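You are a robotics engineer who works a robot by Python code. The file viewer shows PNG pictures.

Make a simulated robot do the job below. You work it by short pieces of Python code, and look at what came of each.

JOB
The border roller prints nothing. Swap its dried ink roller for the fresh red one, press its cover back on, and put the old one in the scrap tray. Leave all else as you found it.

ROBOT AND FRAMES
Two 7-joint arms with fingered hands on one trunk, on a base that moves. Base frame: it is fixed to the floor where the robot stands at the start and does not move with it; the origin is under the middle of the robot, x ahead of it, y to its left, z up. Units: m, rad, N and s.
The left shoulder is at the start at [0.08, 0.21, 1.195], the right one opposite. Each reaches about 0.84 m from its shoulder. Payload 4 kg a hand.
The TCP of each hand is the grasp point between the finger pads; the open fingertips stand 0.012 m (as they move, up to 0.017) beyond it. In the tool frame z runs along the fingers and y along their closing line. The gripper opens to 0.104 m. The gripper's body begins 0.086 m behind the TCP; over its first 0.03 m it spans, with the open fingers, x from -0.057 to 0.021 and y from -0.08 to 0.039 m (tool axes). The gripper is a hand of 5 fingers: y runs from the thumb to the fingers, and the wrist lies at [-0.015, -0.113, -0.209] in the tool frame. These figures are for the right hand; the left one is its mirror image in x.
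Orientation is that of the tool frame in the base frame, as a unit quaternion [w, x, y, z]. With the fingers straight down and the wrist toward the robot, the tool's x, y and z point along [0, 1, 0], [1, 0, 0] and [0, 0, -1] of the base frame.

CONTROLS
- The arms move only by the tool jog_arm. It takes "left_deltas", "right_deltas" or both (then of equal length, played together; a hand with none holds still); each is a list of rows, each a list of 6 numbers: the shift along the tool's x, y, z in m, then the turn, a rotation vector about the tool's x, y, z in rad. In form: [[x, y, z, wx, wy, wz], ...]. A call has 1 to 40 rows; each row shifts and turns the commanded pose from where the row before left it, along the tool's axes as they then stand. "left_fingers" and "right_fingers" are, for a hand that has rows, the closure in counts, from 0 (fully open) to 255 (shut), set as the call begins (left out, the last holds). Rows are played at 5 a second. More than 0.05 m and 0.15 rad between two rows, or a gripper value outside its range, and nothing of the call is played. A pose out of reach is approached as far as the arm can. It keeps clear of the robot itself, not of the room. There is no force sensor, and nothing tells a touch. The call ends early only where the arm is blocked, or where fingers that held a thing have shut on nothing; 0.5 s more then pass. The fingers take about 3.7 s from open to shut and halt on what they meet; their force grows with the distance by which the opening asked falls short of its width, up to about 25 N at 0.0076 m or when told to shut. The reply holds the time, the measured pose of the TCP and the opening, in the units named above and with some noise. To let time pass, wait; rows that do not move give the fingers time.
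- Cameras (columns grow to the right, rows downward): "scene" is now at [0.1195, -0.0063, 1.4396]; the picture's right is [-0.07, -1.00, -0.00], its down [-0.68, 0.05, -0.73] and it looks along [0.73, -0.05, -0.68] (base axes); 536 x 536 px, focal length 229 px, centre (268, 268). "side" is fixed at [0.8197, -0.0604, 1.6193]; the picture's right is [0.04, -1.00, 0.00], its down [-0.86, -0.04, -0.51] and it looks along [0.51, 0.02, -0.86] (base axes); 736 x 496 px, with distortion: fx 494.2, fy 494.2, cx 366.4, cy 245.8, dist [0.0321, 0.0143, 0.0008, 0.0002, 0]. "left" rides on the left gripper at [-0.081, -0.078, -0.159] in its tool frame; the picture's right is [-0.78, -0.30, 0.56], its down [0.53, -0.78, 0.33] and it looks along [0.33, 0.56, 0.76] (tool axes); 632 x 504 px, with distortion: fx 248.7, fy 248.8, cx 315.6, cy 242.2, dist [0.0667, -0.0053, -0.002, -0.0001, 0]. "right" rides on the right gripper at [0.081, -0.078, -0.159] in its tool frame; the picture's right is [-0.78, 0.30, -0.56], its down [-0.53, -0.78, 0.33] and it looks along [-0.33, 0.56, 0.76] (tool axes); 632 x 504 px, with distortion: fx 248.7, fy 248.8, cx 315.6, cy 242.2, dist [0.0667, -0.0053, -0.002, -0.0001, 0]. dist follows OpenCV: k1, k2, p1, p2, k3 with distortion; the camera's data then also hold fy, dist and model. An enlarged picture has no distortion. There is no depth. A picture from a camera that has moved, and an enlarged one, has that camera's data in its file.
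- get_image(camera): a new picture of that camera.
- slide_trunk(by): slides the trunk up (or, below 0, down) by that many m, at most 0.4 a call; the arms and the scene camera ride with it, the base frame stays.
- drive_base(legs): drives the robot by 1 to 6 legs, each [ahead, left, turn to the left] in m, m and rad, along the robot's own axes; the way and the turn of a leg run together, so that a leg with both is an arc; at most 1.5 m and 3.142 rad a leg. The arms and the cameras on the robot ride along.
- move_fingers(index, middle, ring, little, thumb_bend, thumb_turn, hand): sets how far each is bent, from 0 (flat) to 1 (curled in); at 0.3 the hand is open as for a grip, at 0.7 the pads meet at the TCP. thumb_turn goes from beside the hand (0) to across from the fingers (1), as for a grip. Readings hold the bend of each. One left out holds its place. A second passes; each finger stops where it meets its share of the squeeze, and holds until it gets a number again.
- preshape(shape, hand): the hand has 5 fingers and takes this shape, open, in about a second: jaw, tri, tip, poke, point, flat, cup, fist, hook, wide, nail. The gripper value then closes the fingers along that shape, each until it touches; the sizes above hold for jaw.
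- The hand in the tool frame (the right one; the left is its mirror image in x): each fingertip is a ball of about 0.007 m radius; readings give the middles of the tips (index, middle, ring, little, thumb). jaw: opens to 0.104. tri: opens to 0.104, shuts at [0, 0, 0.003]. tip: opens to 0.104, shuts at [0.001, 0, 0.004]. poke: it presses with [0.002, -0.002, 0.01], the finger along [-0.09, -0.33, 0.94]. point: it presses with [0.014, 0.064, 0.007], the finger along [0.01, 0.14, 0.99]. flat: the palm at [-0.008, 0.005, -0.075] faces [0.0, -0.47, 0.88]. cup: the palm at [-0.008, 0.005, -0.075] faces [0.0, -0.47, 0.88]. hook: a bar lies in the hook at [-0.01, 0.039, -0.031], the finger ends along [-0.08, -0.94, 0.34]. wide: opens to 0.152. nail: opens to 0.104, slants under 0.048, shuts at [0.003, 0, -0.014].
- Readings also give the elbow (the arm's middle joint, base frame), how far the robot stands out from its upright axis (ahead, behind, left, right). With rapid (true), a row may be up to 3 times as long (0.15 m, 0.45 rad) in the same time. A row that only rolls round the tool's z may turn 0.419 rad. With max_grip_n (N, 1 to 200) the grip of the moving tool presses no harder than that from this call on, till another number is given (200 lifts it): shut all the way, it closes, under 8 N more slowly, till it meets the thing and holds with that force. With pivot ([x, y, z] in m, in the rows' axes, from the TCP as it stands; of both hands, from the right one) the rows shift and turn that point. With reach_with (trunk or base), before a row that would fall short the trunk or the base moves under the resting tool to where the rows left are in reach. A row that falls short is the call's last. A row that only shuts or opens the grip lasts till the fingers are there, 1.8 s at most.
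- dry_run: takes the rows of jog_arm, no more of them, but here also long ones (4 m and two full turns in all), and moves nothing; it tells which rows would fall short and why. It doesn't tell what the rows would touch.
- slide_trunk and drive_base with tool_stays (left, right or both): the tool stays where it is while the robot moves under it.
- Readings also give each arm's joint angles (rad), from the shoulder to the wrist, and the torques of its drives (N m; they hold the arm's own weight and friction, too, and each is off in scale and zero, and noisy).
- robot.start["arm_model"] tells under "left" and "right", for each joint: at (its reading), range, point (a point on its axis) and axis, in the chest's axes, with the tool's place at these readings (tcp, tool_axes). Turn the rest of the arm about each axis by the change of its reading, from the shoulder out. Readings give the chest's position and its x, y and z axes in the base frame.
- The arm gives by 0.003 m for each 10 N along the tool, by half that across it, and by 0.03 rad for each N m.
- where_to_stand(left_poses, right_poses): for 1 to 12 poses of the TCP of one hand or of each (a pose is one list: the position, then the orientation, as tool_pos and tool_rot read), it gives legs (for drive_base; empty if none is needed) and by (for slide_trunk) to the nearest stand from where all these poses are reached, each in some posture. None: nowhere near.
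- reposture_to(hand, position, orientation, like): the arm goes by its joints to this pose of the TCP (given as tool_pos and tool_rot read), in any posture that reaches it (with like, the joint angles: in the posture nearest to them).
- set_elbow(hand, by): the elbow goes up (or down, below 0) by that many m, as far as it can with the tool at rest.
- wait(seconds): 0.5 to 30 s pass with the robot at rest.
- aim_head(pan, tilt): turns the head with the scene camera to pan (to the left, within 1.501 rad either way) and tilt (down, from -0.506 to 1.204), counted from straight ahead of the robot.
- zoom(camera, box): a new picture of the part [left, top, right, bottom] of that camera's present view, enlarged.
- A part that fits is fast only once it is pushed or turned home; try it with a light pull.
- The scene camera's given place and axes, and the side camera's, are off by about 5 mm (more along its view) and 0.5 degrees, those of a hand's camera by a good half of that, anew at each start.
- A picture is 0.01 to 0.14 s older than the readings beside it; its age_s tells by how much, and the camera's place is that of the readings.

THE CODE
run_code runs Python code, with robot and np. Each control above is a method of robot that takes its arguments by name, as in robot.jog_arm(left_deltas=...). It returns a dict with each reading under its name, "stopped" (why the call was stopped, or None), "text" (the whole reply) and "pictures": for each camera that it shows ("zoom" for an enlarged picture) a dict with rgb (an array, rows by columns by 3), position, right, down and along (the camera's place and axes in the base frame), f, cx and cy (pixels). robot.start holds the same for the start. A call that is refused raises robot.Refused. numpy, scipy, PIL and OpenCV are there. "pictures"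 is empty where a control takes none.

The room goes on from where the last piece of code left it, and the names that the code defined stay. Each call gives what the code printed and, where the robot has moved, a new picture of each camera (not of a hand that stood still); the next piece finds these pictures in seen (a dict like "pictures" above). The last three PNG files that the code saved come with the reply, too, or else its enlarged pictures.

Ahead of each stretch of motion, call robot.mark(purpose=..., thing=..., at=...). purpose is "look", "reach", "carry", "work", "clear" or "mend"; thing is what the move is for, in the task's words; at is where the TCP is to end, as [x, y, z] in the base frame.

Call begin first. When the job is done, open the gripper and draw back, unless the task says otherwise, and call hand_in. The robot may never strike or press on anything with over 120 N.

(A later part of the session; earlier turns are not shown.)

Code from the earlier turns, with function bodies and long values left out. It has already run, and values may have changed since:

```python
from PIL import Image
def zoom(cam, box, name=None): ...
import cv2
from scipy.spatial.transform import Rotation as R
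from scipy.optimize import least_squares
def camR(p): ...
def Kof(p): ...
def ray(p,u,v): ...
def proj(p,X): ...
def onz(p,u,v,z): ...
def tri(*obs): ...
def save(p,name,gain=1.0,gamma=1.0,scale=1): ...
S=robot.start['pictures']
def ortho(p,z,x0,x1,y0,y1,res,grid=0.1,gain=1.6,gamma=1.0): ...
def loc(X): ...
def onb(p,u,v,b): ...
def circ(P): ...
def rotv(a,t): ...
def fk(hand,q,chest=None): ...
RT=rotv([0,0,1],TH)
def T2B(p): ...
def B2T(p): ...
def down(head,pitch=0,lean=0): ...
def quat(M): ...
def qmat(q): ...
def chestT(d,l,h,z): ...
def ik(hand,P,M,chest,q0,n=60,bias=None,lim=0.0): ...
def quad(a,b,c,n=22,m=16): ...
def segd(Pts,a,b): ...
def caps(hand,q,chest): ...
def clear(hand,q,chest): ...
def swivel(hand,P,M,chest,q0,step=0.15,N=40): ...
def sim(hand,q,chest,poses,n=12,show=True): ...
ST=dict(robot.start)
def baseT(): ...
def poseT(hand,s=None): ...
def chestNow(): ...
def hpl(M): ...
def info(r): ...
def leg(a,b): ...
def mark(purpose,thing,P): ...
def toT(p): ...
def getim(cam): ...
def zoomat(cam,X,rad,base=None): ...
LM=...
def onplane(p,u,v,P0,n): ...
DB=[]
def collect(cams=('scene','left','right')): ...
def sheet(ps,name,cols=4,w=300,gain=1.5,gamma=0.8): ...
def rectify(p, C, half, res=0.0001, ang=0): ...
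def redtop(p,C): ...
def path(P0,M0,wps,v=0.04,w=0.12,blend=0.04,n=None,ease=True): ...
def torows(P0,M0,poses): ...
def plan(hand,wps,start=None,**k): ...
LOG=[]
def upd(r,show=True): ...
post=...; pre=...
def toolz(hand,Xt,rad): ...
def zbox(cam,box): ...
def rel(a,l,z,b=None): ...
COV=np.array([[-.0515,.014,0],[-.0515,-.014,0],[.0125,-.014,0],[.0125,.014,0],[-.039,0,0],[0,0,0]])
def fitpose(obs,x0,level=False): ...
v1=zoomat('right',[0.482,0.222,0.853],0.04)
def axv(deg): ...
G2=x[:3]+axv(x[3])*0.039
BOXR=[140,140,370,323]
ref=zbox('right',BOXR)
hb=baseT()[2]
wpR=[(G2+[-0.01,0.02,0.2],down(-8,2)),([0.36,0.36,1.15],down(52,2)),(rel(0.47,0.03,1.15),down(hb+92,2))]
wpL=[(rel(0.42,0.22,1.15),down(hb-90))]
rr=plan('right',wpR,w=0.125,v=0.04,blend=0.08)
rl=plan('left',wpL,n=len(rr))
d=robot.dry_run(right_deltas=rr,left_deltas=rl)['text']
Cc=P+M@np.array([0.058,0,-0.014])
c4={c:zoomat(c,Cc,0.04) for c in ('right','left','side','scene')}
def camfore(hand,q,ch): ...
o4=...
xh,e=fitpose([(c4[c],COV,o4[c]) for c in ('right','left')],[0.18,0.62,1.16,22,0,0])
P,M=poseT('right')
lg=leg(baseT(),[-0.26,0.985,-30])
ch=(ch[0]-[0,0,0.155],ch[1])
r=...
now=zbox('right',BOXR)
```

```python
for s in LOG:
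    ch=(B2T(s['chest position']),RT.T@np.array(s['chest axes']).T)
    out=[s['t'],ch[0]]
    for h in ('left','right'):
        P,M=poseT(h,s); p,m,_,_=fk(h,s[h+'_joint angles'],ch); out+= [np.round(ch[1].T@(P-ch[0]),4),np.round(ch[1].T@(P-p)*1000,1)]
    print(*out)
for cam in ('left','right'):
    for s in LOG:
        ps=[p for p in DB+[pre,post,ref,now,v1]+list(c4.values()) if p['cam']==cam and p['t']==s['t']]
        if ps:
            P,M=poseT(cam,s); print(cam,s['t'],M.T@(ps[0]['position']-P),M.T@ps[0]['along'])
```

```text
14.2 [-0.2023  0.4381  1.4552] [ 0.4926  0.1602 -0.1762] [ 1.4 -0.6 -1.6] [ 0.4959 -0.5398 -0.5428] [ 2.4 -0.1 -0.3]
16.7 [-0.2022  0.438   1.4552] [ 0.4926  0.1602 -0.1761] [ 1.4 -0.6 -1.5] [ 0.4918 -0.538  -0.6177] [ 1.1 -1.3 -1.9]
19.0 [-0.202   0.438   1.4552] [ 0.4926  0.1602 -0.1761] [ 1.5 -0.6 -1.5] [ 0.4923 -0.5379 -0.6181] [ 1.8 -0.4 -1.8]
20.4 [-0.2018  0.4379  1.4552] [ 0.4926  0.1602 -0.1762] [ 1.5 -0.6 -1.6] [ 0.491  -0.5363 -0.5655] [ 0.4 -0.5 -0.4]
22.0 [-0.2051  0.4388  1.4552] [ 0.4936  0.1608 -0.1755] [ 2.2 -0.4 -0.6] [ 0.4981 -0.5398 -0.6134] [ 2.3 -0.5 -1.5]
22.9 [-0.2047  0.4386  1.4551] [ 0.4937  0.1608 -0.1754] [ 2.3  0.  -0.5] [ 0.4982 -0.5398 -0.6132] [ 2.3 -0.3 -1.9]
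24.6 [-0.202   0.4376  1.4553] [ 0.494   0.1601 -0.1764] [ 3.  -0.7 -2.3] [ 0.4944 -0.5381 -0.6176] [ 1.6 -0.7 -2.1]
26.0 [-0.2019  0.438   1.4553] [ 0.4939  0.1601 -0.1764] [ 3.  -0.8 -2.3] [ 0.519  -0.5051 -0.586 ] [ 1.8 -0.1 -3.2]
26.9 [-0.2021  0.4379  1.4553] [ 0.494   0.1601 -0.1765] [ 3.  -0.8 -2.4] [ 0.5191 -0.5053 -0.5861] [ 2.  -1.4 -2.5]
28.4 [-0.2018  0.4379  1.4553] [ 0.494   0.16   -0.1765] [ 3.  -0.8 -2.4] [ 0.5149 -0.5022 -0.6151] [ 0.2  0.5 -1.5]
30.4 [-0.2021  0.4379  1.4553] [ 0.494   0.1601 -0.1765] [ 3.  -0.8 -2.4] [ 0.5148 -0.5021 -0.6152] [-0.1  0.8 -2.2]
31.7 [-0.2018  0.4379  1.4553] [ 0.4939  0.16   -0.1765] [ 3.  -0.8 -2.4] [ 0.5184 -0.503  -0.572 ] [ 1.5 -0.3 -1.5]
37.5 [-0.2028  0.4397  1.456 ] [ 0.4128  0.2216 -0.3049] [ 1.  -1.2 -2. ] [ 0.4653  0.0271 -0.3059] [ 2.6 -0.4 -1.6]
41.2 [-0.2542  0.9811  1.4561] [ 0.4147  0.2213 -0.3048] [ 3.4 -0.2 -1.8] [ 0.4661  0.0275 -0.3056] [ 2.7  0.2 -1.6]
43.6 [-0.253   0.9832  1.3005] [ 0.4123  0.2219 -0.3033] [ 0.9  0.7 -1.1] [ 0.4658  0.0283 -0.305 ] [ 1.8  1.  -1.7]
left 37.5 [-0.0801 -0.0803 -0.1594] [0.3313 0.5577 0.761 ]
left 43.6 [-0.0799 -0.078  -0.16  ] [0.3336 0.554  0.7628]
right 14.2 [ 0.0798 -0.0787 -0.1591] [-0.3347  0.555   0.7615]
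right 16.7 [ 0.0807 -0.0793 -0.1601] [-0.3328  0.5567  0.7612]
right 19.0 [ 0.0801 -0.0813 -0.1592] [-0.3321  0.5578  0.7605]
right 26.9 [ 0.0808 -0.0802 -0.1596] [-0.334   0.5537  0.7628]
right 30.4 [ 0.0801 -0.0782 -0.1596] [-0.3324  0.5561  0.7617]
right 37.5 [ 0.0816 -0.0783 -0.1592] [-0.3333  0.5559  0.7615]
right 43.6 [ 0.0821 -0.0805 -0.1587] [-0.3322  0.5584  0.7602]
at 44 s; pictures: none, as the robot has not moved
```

```python
CAMT={'right':dict(position=np.array([0.081,-0.079,-0.1594]),right=np.array([-0.777,0.296,-0.556]),down=np.array([-0.534,-0.777,0.332]),along=np.array([-0.333,0.556,0.7615])),
      'left':dict(position=np.array([-0.081,-0.079,-0.1594]),right=np.array([-0.777,-0.296,0.556]),down=np.array([0.534,-0.777,0.332]),along=np.array([0.333,0.556,0.7615]))}
def intool(p): q=dict(p); q.update(CAMT[p['cam']]); return q
def fused(hand):
    P,M=poseT(hand); b=getim(hand)[0]; M2=camR(b).T@camR(CAMT[hand]); Mm=R.from_matrix([M,M2]).mean().as_matrix()
    return (P+b['position']-Mm@CAMT[hand]['position'])/2,Mm
PHI=-25.
tR=np.array([0.162,0.790,0.8385])
rr=plan('right',[(tR+[0,0,0.03],down(PHI+93,2))],start=fused('right'),v=0.03)
rr+=plan('right',[(tR,down(PHI+93,2))],start=(tR+[0,0,0.03],down(PHI+93,2)),v=0.008,ease=False)
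rl=plan('left',[([0.160,0.932,0.92],down(PHI-90))],start=fused('left'),n=len(rr))
print(robot.dry_run(right_deltas=rr,left_deltas=rl)['text'][:100])
mark('carry','border roller',tR)
r=upd(robot.jog_arm(right_deltas=rr,left_deltas=rl))
now=zbox('right',BOXR); vl=zoomat('left',[0.107,0.815,0.845],0.045); save(np.hstack([now['rgb'],vl['rgb']]),'z1.png',1.4,0.8)
print(fused('right')[0],fused('left')[0])
```

```text
every row is in reach
left fingertips at the last pose, as now bent (base frame): [[0.672, 0.137, 0.
t 46.3 stopped None base [ -0.2554   0.9824 -29.8521] chest z 1.3009
  left [0.1604 0.9319 0.9184] [-114.89    0.      0.  ] w 0.0279 q [ 0.93  0.3  -0.87  1.72  0.9  -1.79 -1.3 ] tq [ 0.37  7.12  1.38  7.45  1.02  0.31 -0.05]
  right [0.1616 0.7897 0.8385] [68.12  1.99  0.18] w 0.0199 q [-0.06  0.57 -0.51  1.04  0.85 -1.36 -1.29] tq [ 0.54 10.45  1.57  6.98  0.72  0.09  0.13]
[0.1618 0.7897 0.8382] [0.1602 0.9315 0.9177]
at 46 s; pictures: scene, right, left, side, z1.png
```

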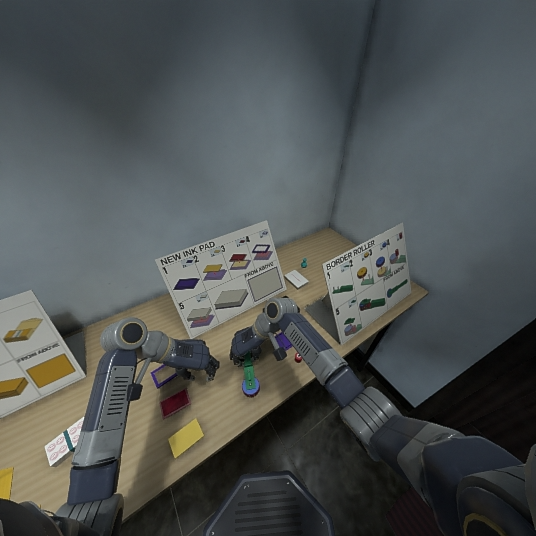

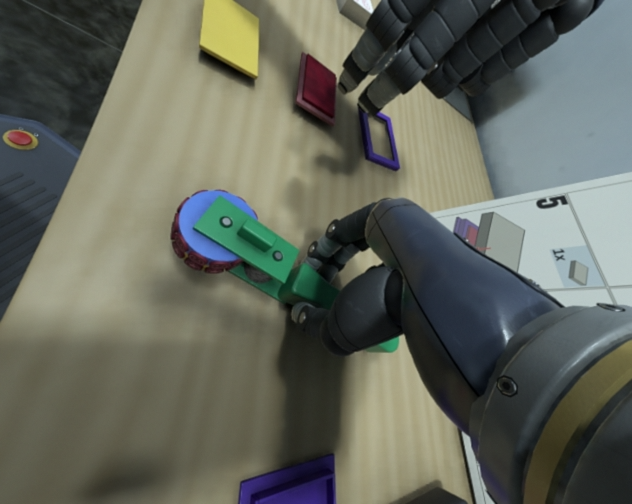

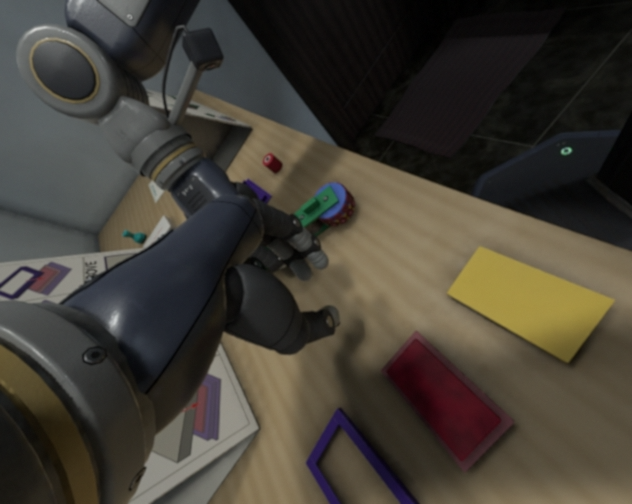

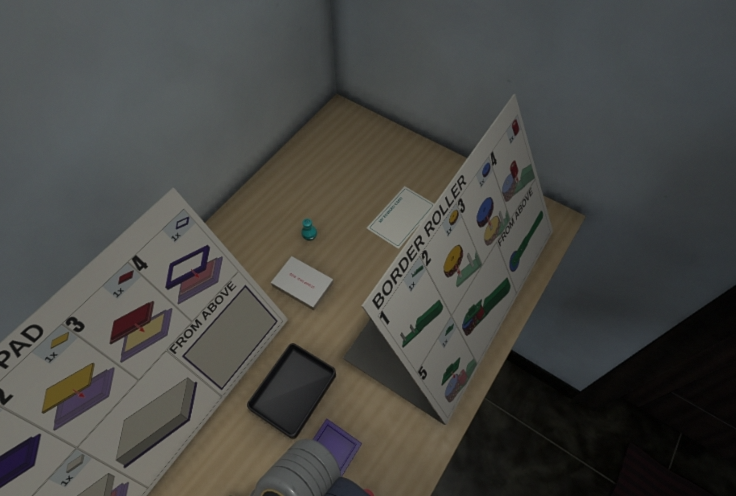

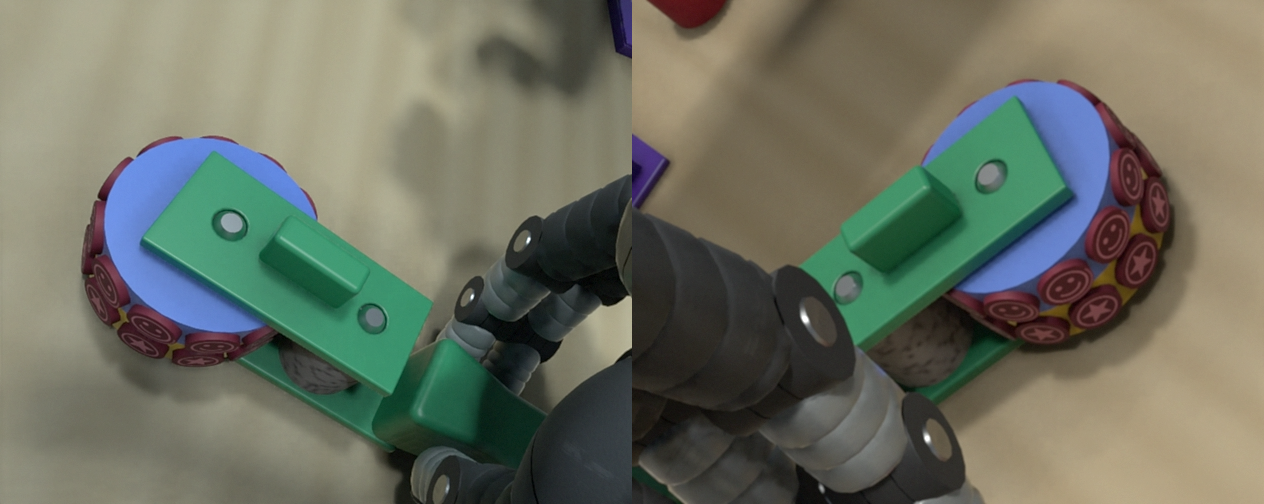

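```python
oR=(now,COV,[(213,151),(140,242),(391,395),(433,301),(230,225),(372,319)])
oL=(vl,COV[[0,1,4,5]],np.array([(1070,186),(1017,95),(990,177),(847,287)])-[632,0])
for ob in ([oR],[oL],[oR,oL]): x,e=fitpose(ob,[0.125,0.805,0.853,-25,0,0],level=True); print(x,e)
X0=x.copy(); AX=axv(x[3]); TAB=x[:3]-AX*0.0195; print(TAB)
for ah,ln in ((0.05,15),(0.06,15),(0.065,15),(0.075,0)):
    hold=x[:3]+AX*ah; hold[2]=0.838
    rl=plan('left',[(TAB+[0,0,0.045],down(x[3]-90)),(TAB+[0,0,0.012],down(x[3]-90))],v=0.03)
    rr=plan('right',[(hold,down(x[3]+90,0,ln))],n=4); rr+=[[0]*6]*len(rl); rl=[[0]*6]*4+rl
    print(ah,ln,robot.dry_run(right_deltas=rr,left_deltas=rl)['text'][:160])
sc1=zoomat('scene',[0.16,0.86,0.9],0.13); save(sc1,'z1.png',1.6,0.8,1.8)
save(zbox('right',[320,0,620,200]),'z2.png',1.6,0.8,1.3)
```

```text
[  0.1248   0.8046   0.8519 -22.9779] 0.6493445651487598
[  0.126    0.8075   0.8557 -24.015 ] 1.5627814281954355
[  0.1252   0.8045   0.8519 -23.221 ] 2.104483088811796
[0.1073 0.8121 0.8519]
0.05 15 every row is in reach
left fingertips at the last pose, as now bent (base frame): [[0.747, 0.029, 0.86], [0.761, 0.04, 0.86], [0.758, 0.072, 0.919], [0.767, 0.0
0.06 15 every row is in reach
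left fingertips at the last pose, as now bent (base frame): [[0.747, 0.029, 0.86], [0.761, 0.04, 0.86], [0.758, 0.072, 0.919], [0.767, 0.0
0.065 15 every row is in reach
left fingertips at the last pose, as now bent (base frame): [[0.747, 0.029, 0.86], [0.761, 0.04, 0.86], [0.758, 0.072, 0.919], [0.767, 0.0
0.075 0 every row is in reach
left fingertips at the last pose, as now bent (base frame): [[0.747, 0.029, 0.86], [0.761, 0.04, 0.86], [0.758, 0.072, 0.919], [0.767, 0.0
at 46 s; pictures: scene, side, z1.png, z2.png
```

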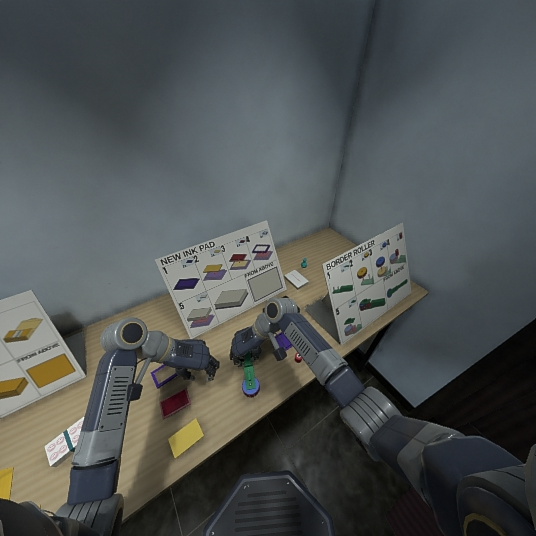

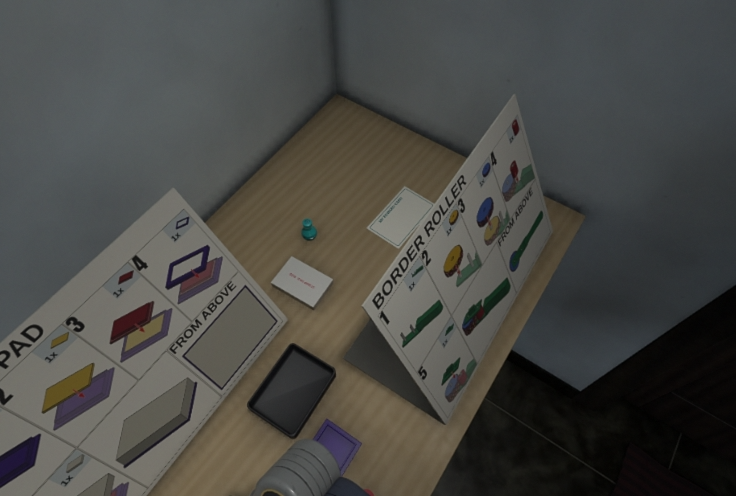

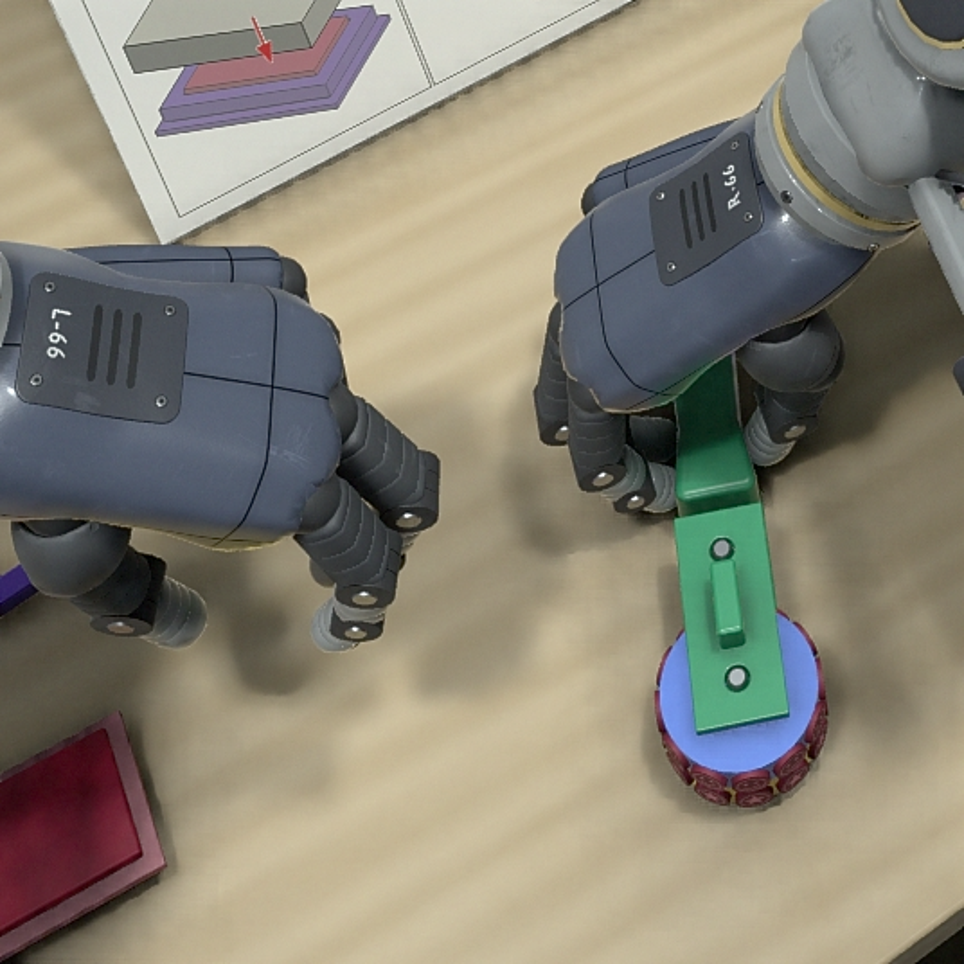

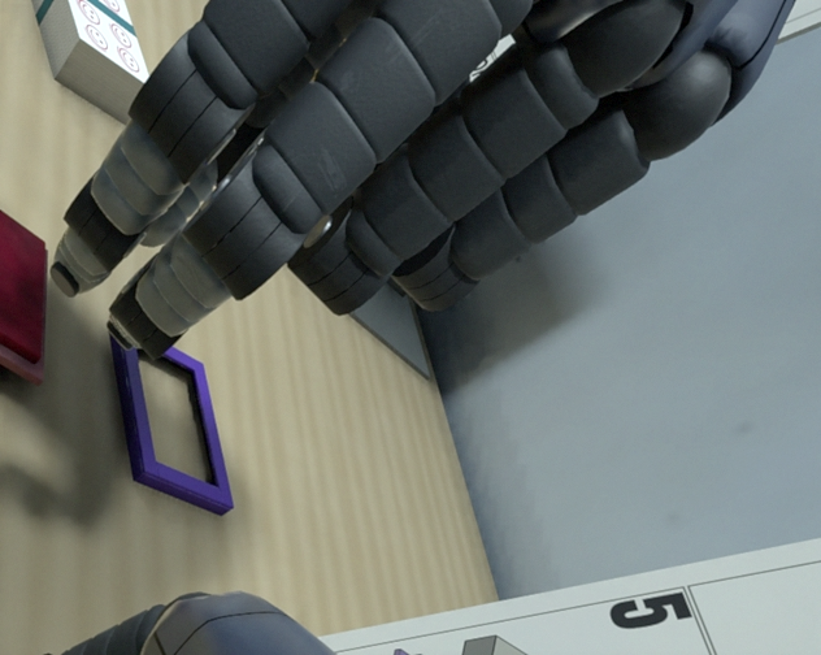

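```python
HOLD=X0[:3]+AX*0.058; HOLD[2]=0.840; MH=down(X0[3]+90,2,15)
HOLD=HOLD+MH[:,1]*0.001
mark('reach','border roller handle',HOLD)
rr=[[0]*6]*3+plan('right',[(HOLD,MH)],start=fused('right'),v=0.012,w=0.1)
r=upd(robot.jog_arm(right_deltas=rr,right_fingers=160)); print(r['right_fingertips'])
mark('reach','cover',TAB+[0,0,0.012])
rl=plan('left',[(TAB+[0,0,0.040],down(X0[3]-90))],start=fused('left'),v=0.025)
r=upd(robot.jog_arm(right_deltas=[[0]*6]*len(rl),right_fingers=255,left_deltas=rl,left_fingers=200)); print(r['right_fingertips'],r['left_fingertips'])
BOXL=[270,215,470,375]
vl=zbox('left',BOXL); vr=zoomat('right',TAB,0.045); save(np.hstack([vr['rgb'],vl['rgb']]),'z1.png',1.5,0.8)
BOXS=[205,340,295,430]
vs=zbox('scene',BOXS); save(vs,'z2.png',1.6,0.8,1.8)
```

```text
t 49.2 stopped None base [ -0.2554   0.9824 -29.8521] chest z 1.3008
  left [0.1602 0.9316 0.9188] [-114.89    0.      0.  ] w 0.0279 q [ 0.93  0.3  -0.87  1.72  0.9  -1.79 -1.3 ] tq [ 0.1   7.31  1.62  7.51  1.02  0.3  -0.03]
  right [0.1779 0.7833 0.8393] [66.97  1.82 15.06] w 0.0398 q [-0.17  0.82 -0.44  0.59  0.99 -1.44 -1.29] tq [ 0.41 13.14  0.93  6.1   0.79 -0.23  0.15]
[[0.0079, 0.026, 0.0045], [-0.009, 0.0271, 0.0041], [-0.0249, -0.0069, -0.0566], [-0.0357, -0.0086, -0.0618], [-0.0011, -0.0281, 0.0025]]
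t 51.3 stopped None base [ -0.2554   0.9824 -29.8521] chest z 1.3006
  left [0.1074 0.8104 0.8932] [-113.44   -0.18   -0.18] w 0.0208 q [ 0.58  0.34 -0.98  1.62  0.83 -1.45 -0.98] tq [ 0.36  7.28  1.84  8.42  0.85  0.37 -0.09]
  right [0.1793 0.7824 0.8407] [66.97  1.85 14.95] w 0.0188 q [-0.17  0.82 -0.44  0.59  0.99 -1.44 -1.3 ] tq [ 0.07 12.75  1.27  6.28  0.88 -0.19  0.16]
[[0.0087, 0.016, 0.0038], [-0.01, 0.0169, 0.0041], [-0.0255, -0.0063, -0.0636], [-0.0355, -0.007, -0.068], [0.0005, -0.0198, 0.0033]] [[-0.0075, 0.0187, 0.0045], [0.0087, 0.0176, 0.0038], [0.0257, -0.0067, -0.0543], [0.0358, -0.0079, -0.0622], [-0.0001, -0.0188, 0.0033]]
at 51 s; pictures: scene, right, left, side, z1.png, z2.png
```

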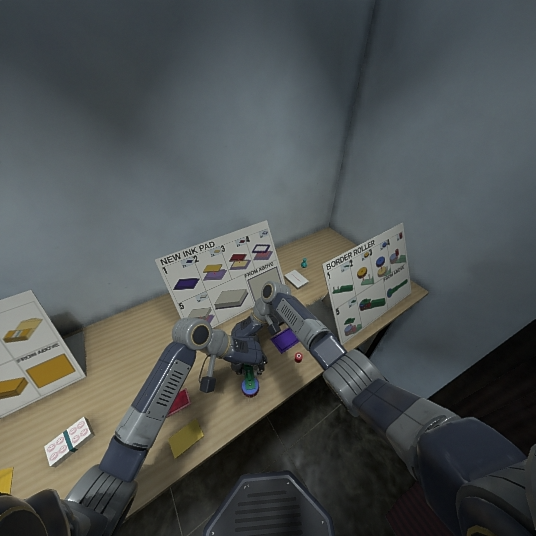

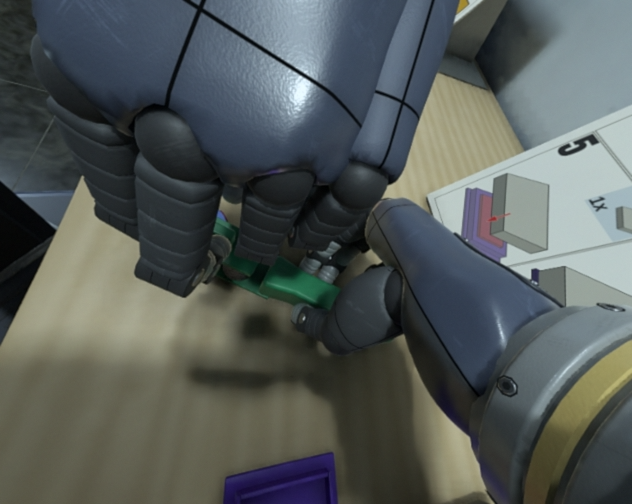

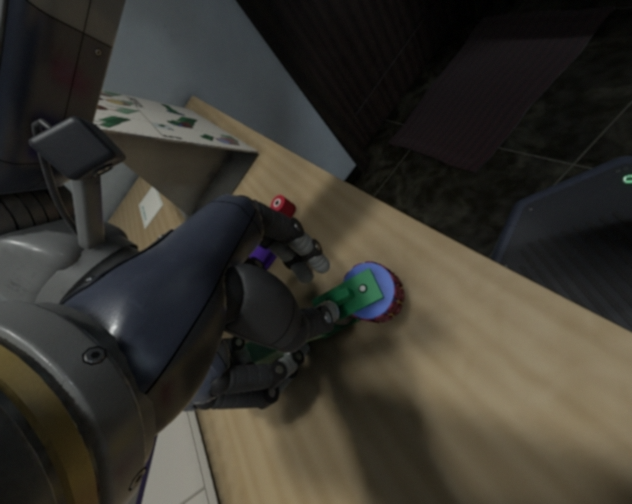

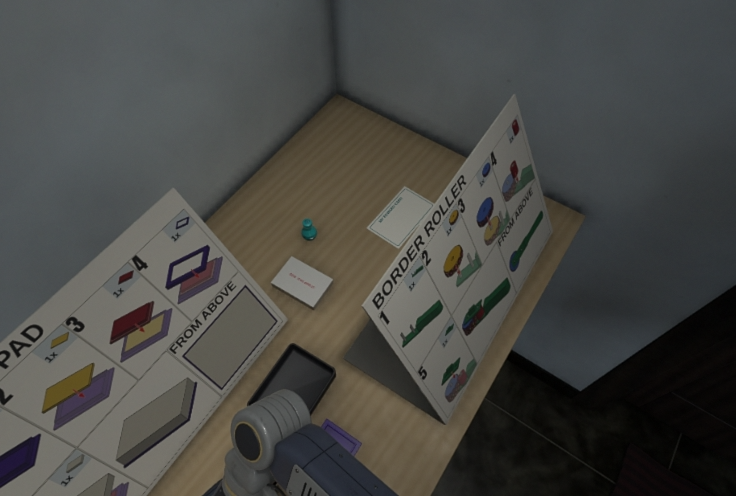

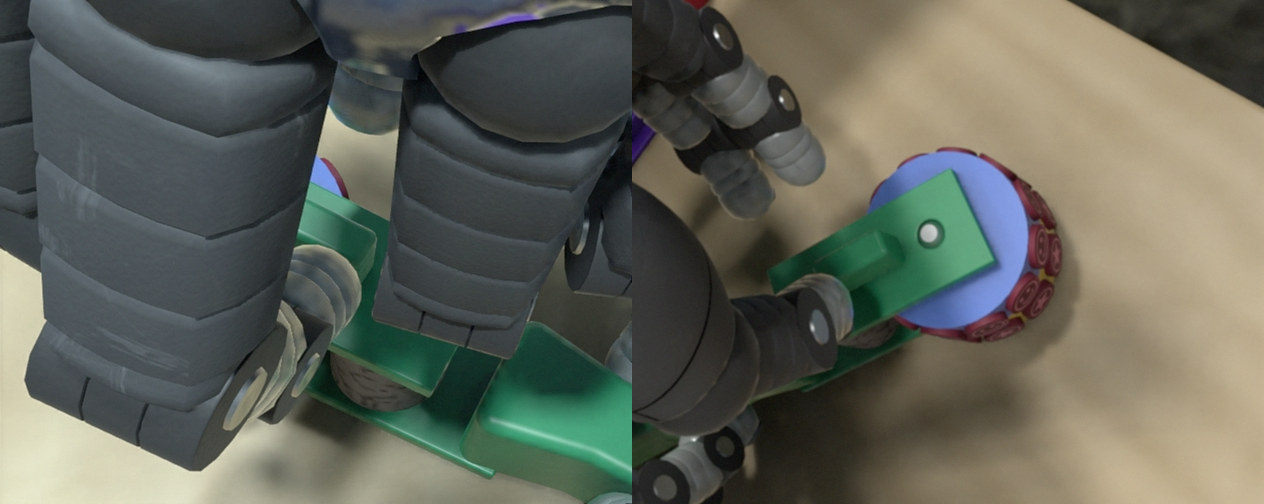

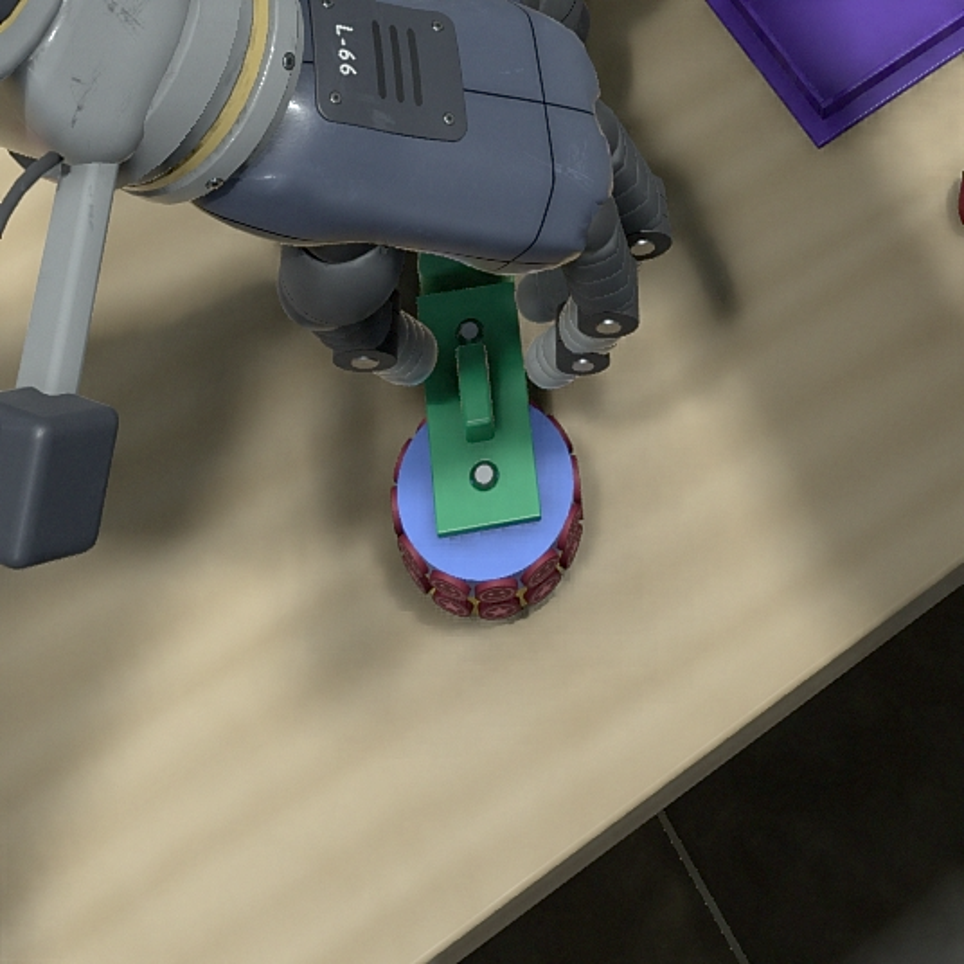

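```python
def view(p,gain=1.5,gamma=0.8,scale=2):
    a=np.clip(((p['rgb']/255.)*gain)**gamma*255,0,255).astype(np.uint8); return cv2.resize(a,None,fx=scale,fy=scale,interpolation=cv2.INTER_CUBIC)
def poly(im,p,X,col=(255,255,0),closed=True,scale=2):
    uv=(proj(p,np.array(X,float))+0.5)*scale-0.5; cv2.polylines(im,[np.round(uv*16).astype(np.int32)],closed,col,1,cv2.LINE_AA,4)
def ball(p,C,r=0.007):
    w=np.array(C)-p['position']; w/=np.linalg.norm(w); a=np.cross(w,[0,0,1.]); a/=np.linalg.norm(a); b=np.cross(w,a); t=np.linspace(0,2*np.pi,40)[:,None]; return np.array(C)+r*(np.cos(t)*a+np.sin(t)*b)
def ring(C,r,M=np.eye(3)):
    t=np.linspace(0,2*np.pi,48)[:,None]; return np.array(C)+r*(np.cos(t)*M[:,0]+np.sin(t)*M[:,1])
vl=zbox('left',[285,240,415,344]); im=view(vl,1.8); q=intool(vl)
for C in ([-0.0086,0.018,0.0042],[0.0087,0.018,0.0040],[0,-0.0187,0.003]): poly(im,q,ball(q,C))
Image.fromarray(im).save('z1.png')
vr=zbox('right',[250,235,380,339]); im=view(vr,1.8); q=intool(vr)
for C in ([0.0086,0.016,0.0042],[-0.009,0.0169,0.0040],[0,-0.0195,0.003]): poly(im,q,ball(q,C))
Image.fromarray(im).save('z2.png')
```

```text
at 51 s; pictures: z1.png, z2.png
```

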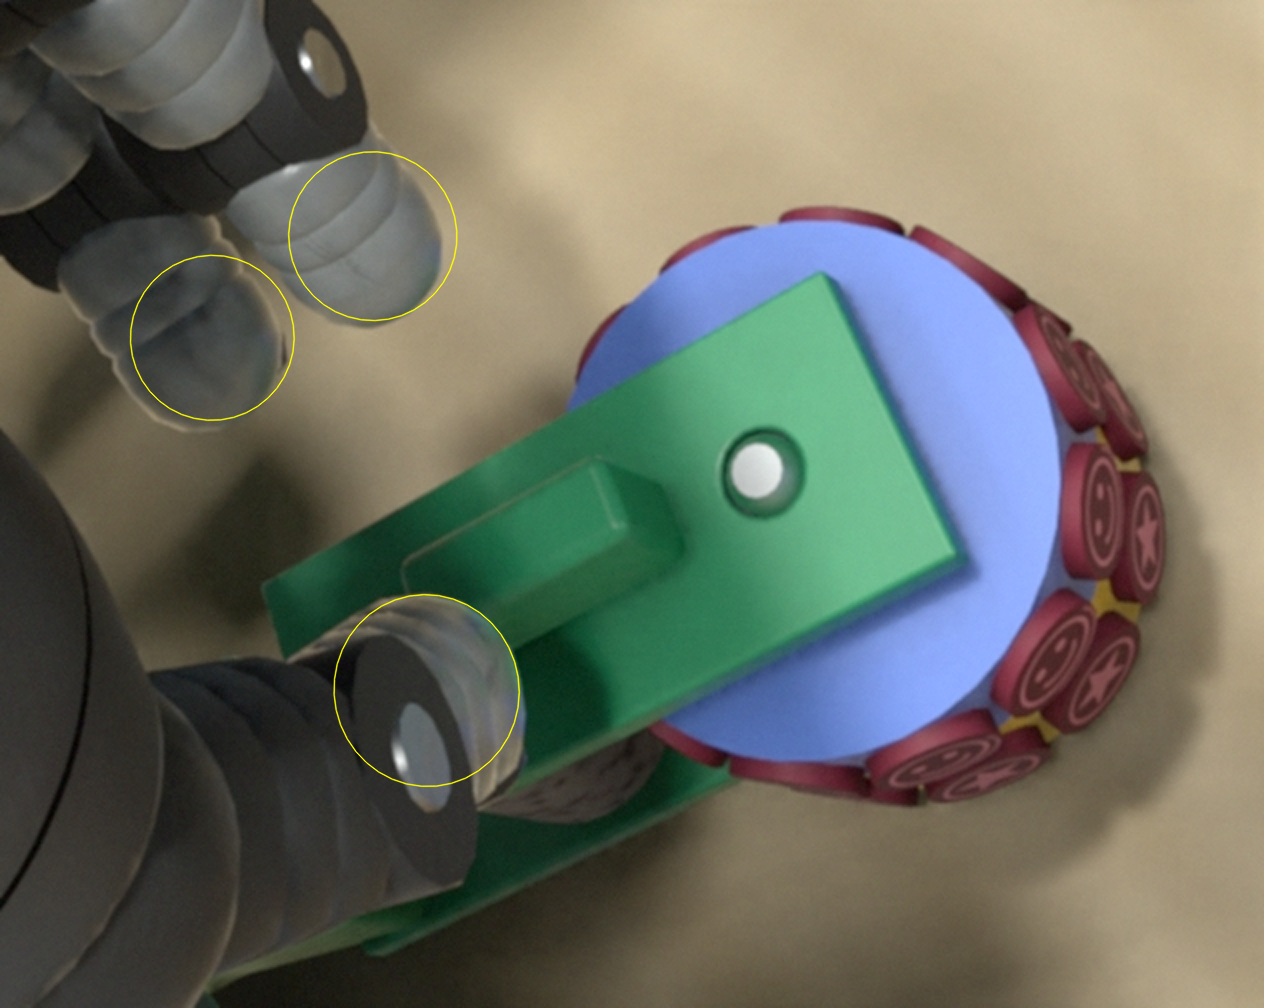

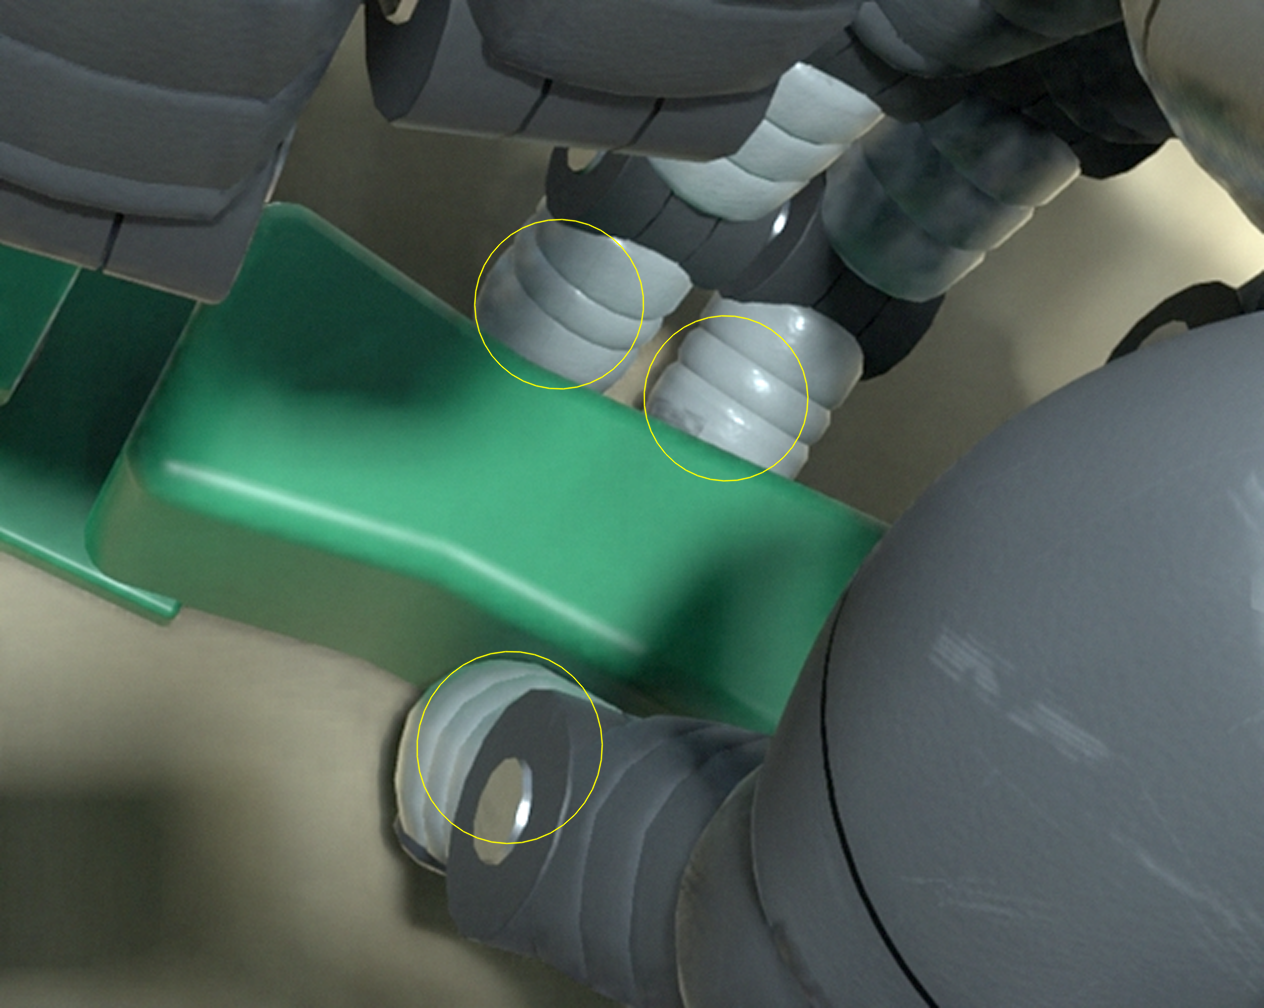

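```python
# ---- observations
OBS=[]  # (picture, key, model points or None, uv)
for p in DB:
    if p['lm']=='red':
        X,s=redtop(p,[0.079,0.646,0.844])
        if s>0.93: OBS.append((p,'red',None,proj(p,X)))
def planar(name,C,half):
    ps=[p for p in DB if p['lm']==name]; f=lambda im:(lambda g:cv2.GaussianBlur(g,(0,0),3)-cv2.GaussianBlur(g,(0,0),15))(np.log(im[...,0 if name=='reward' else 1].astype(np.float32)+5))
    T=f(rectify(ps[0],C,half,0.0002)[0]); n=T.shape[0]
    for p in ps:
        im,back=rectify(p,C,half+0.014,0.0002); m=cv2.matchTemplate(f(im),T,cv2.TM_CCOEFF_NORMED); v,u=np.unravel_index(m.argmax(),m.shape); X=back(u+n/2,v+n/2)
        if m.max()>0.8: OBS.append((p,name,None,proj(p,X)))
        print(name,p['cam'],p['t'],X,round(float(m.max()),2))
planar('pad',LM['pad'],0.017); planar('reward',B2T(onz(S['side'],387,213,0.818)),0.018); planar('cover',np.array([0.4775,0.2388,0.853]),0.006)
OBS+=[(pre,'c0',COV,[(207,121),(113,209),(408,388),(465,296),(222.5,200),(391.5,309)]),(pre,'cover',None,[(222.5,200)])]
OBS+=[(c4[c],'c4',COV,o4[c]) for c in o4]
OBS+=[(oR[0],'c5',oR[1],oR[2]),(oL[0],'c5',oL[1],oL[2]),(sc1,'c5',COV,np.array([(696,731),(789,713),(763,504),(675,518),(737,678),(721.5,548.5)])/1.8)]
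oL2=(vl,COV[[0,1,2,4]],np.array([(957,555),(823,271),(261,586),(763,473)])/2); oS2=(vs,COV,np.array([(437,532),(541,516),(513,282),(417,296),(484,476),(469.5,330.5)])/1.8)
OBS+=[(oL2[0],'c6',oL2[1],oL2[2]),(oS2[0],'c6',oS2[1],oS2[2])]
TIPOBS=[(intool(vl),np.array([[-0.0086,0.018,0.0042],[0.0087,0.018,0.0040]]),np.array([(358,243),(199,347)])/2),
        (intool(vr),np.array([[0.0086,0.016,0.0042],[-0.009,0.0169,0.0040]]),np.array([(561,309),(728,402)])/2)]
CAMS=['left','right','scene','side']; PTS=['red','pad','reward','cover']; POS=['c0','c4','c5','c6']
VIEWS=sorted({(o[0]['cam'],o[0]['t']) for o in OBS if o[0]['cam']!='side'})
def pert(p,e):
    q=dict(p); Rm=camR(p); q['position']=p['position']+Rm.T@e[:3]; R2=R.from_rotvec(e[3:]).as_matrix().T@Rm; q['right'],q['down'],q['along']=R2; return q
init=dict(red=[0.079,0.646,0.844],pad=LM['pad'],reward=B2T(onz(S['side'],387,213,0.818)),cover=[0.4775,0.2388,0.853],c0=[0.469,0.1994,0.853,-100.2,0,0],c4=xh,c5=[*X0,0,0],c6=[*X0,0,0])
x0=np.r_[np.zeros(24),np.zeros(6*len(VIEWS)),np.concatenate([init[k_] for k_ in PTS+POS]),1,0,0]
def unpack(x):
    i=24+6*len(VIEWS); return x[:24].reshape(4,6),x[24:i].reshape(-1,6),dict(zip(PTS,x[i:i+12].reshape(4,3))),dict(zip(POS,x[i+12:i+36].reshape(4,6))),x[-3:]
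def covm(X,s):
    X=np.array(X,float).copy(); c=np.abs(X[:,1])>0.01; X[c,1]+=np.sign(X[c,1])*s[1]*1e-3; X[c,0]+=np.sign(X[c,0])*s[2]*1e-3; return X*s[0]
def res(x):
    E,V,Pt,Po,s=unpack(x); r=[]
    for p,key,Xm,uv in OBS:
        e=E[CAMS.index(p['cam'])]+(V[VIEWS.index((p['cam'],p['t']))] if p['cam']!='side' else 0); q=pert(p,e)
        X=Pt[key][None] if Xm is None else covm(Xm,s)@R.from_euler('ZYX',Po[key][3:],degrees=True).as_matrix().T+Po[key][:3]
        r.append(((proj(q,X)-np.array(uv))/0.8).ravel())
    for p,X,uv in TIPOBS: r.append(((proj(pert(p,E[CAMS.index(p['cam'])]),X)-uv)/4).ravel())
    for i,c in enumerate(CAMS): r.append(E[i]/(np.array([.003,.003,.005,.006,.006,.006])*(0.55 if i<2 else 1)))
    r.append((V/np.array([.0008]*3+[.0018]*3)).ravel())
    for k_ in ('c0','c5','c6'): r.append(Po[k_][4:]/0.1); r.append([(Po[k_][2]-Pt['cover'][2])/0.0001])
    r.append([(s[0]-1)/0.02,s[1]/1,s[2]/1])
    return np.concatenate(r)
sol=least_squares(res,x0,x_scale='jac',loss='soft_l1',f_scale=2,max_nfev=25)
E,V,Pt,Po,sS=unpack(sol.x); print(np.sqrt(np.mean(sol.fun**2)),len(OBS)); print(E*1000); print(Pt,Po,sS)
sd=np.sqrt(np.diag(np.linalg.inv(sol.jac.T@sol.jac))); u_=unpack(sd); print(u_[0]*1000,u_[2],u_[3]['c6'],u_[4])
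```

```text
pad side 7.6 [0.3651 0.4229 0.832 ] 1.0
pad scene 7.6 [0.3621 0.4191 0.832 ] 0.97
pad left 7.6 [0.3659 0.4189 0.832 ] 0.98
pad right 7.6 [0.3635 0.4223 0.832 ] 0.99
pad scene 10.6 [0.3639 0.4189 0.832 ] 0.97
pad right 10.6 [0.3613 0.4219 0.832 ] 0.99
pad left 37.5 [0.3671 0.4189 0.832 ] 0.96
pad scene 43.6 [0.3511 0.4135 0.832 ] 0.22
pad left 43.6 [0.3739 0.4251 0.832 ] 0.15
reward side 7.6 [0.3239 0.2103 0.818 ] 0.99
reward scene 7.6 [0.3217 0.2243 0.818 ] 0.23
reward left 7.6 [0.3247 0.2175 0.818 ] 0.66
reward right 7.6 [0.3213 0.2097 0.818 ] 0.98
reward scene 10.6 [0.3231 0.2235 0.818 ] 0.43
reward right 10.6 [0.3197 0.2085 0.818 ] 0.99
reward right 14.2 [0.3207 0.2097 0.818 ] 0.37
reward left 37.5 [0.3247 0.2193 0.818 ] 0.67
reward scene 43.6 [0.3361 0.2125 0.818 ] 0.13
reward left 43.6 [0.3251 0.2049 0.818 ] 0.87
cover side 7.6 [0.4775 0.2388 0.853 ] 0.96
cover scene 7.6 [0.4733 0.235  0.853 ] 0.78
cover left 7.6 [0.4791 0.2326 0.853 ] 0.87
cover right 7.6 [0.4749 0.2374 0.853 ] 0.9
cover scene 10.6 [0.4755 0.2338 0.853 ] 0.8
cover right 10.6 [0.4737 0.2364 0.853 ] 0.49
cover right 14.2 [0.4759 0.2374 0.853 ] 0.82
cover left 37.5 [0.4797 0.2454 0.853 ] 0.53
cover scene 43.6 [0.4723 0.2482 0.853 ] 0.48
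cover left 43.6 [0.4673 0.2262 0.853 ] 0.56
0.7503143471756901 39
[[ 0.9831 -0.7205  2.6683 -1.6651  1.106  -0.4277]
 [-0.3382 -0.1543  0.7693  1.9306  1.9032  0.5863]
 [-1.5265 -3.0489 -0.5602 -0.8441 -2.4607  1.2763]
 [-0.373   1.7118  0.8543  1.9626  1.3428  5.1045]]
{'red': array([0.0807, 0.6461, 0.8441]), 'pad': array([0.364 , 0.4227, 0.8342]), 'reward': array([0.3233, 0.2089, 0.8167]), 'cover': array([0.4768, 0.2371, 0.8528])} {'c0': array([   0.4697,    0.1987,    0.8528, -100.1769,   -0.0063,    0.0014]), 'c4': array([ 0.179 ,  0.6232,  1.1634, 23.3158, -1.0362,  0.1973]), 'c5': array([  0.1251,   0.8055,   0.8528, -23.4176,  -0.1057,  -0.0129]), 'c6': array([  0.1248,   0.8054,   0.8528, -24.6529,  -0.0128,   0.0045])} [ 0.9978 -0.0938 -0.0683]
[[0.5178 0.5408 0.9771 1.3992 1.458  1.3504]
 [0.5091 0.5219 0.8279 1.4827 1.4902 1.4749]
 [2.1631 2.2917 1.5063 2.7275 2.4334 2.3715]
 [1.0038 1.24   1.3683 1.4727 1.3076 1.904 ]] {'red': array([0.0005, 0.0005, 0.0011]), 'pad': array([0.0006, 0.0007, 0.0014]), 'reward': array([0.0008, 0.0013, 0.002 ]), 'cover': array([0.0007, 0.0006, 0.0009])} [0.0009 0.001  0.0009 0.1781 0.0985 0.0995] [0.0033 0.0535 0.0903]
at 51 s; pictures: none, as the robot has not moved
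```

```python
def cal(p): return pert(p,E[CAMS.index(p['cam'])])
def calT(p): return cal(intool(p))
def at_pose(p,P,M):
    q=calT(p); q['position']=P+M@q['position']
    for k_ in ('right','down','along'): q[k_]=M@q[k_]
    return q
COV=covm(COV,sS); ZC=0.8528
PL,ML=fused('left')
def fit2d(obs,x0,z):
    def f(x): return np.concatenate([(proj(p,np.array(X)@rotv([0,0,1],np.radians(x[2])).T+[x[0],x[1],z])-np.array(uv)).ravel() for p,X,uv in obs])
    s=least_squares(f,x0,x_scale=[1e-3,1e-3,1]); return s.x,np.sqrt(np.mean(s.fun**2))
x,e=fit2d([(at_pose(vl,PL,ML),oL2[1],oL2[2])],[0.125,0.805,-24],ZC); print(x,e,fitpose([(at_pose(vl,PL,ML),oL2[1],oL2[2])],[0.125,0.805,ZC,-24],level=True))
TAB=np.array([x[0],x[1],ZC])-axv(x[2])*0.0195; print(TAB,PL,hpl(ML))
GT=TAB+[0,0,0.0115]; MT=down(-24.6-90)
CL=(GT,MT)
rl=plan('left',[(GT,MT)],start=(PL,ML),v=0.008)
PR,MR=fused('right'); rr=plan('right',[(PR-[0,0,0.004],MR)],start=(PR,MR),n=len(rl)); CR=(PR-[0,0,0.004],MR)
mark('reach','cover',GT)
r=upd(robot.jog_arm(right_deltas=rr,left_deltas=rl)); print(r['right_fingertips'],r['left_fingertips'])
BOXL=[275,225,405,329]
vl=zbox('left',BOXL); vr=zoomat('right',TAB+AX*0.01,0.035); save(np.hstack([vr['rgb'],vl['rgb']]),'z1.png',1.7,0.8)
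vs=zbox('scene',BOXS); save(vs,'z2.png',1.6,0.8,1.8)
```

```text
[  0.1246   0.8049 -24.5673] 0.42897672767671785 (array([  0.1247,   0.8047,   0.8523, -24.5543]), np.float64(0.3531881363788749))
[0.1068 0.813  0.8528] [0.1074 0.8108 0.8933] [-113.4868   -0.1054   -0.1149]
t 53.6 stopped None base [ -0.2554   0.9824 -29.8521] chest z 1.2995
  left [0.1076 0.8135 0.8644] [-114.42    0.08    0.51] w 0.0219 q [ 0.6   0.3  -0.99  1.56  0.81 -1.4  -1.08] tq [ 0.43  7.57  1.9   7.93  0.67  0.3  -0.09]
  right [0.179  0.7833 0.839 ] [66.94  1.64 14.88] w 0.0189 q [-0.18  0.83 -0.44  0.57  0.99 -1.44 -1.31] tq [ 0.42 10.86  0.3   4.11 -0.18  0.57 -0.05]
[[0.0087, 0.016, 0.0038], [-0.0089, 0.0161, 0.0039], [-0.0249, -0.004, -0.065], [-0.0362, -0.0057, -0.0707], [0.0007, -0.0187, 0.0035]] [[-0.0088, 0.018, 0.0045], [0.0076, 0.0187, 0.0041], [0.0257, -0.0067, -0.0543], [0.0358, -0.0079, -0.0622], [-0.0001, -0.0188, 0.0033]]
at 54 s; pictures: scene, left, side, z1.png, z2.png
```

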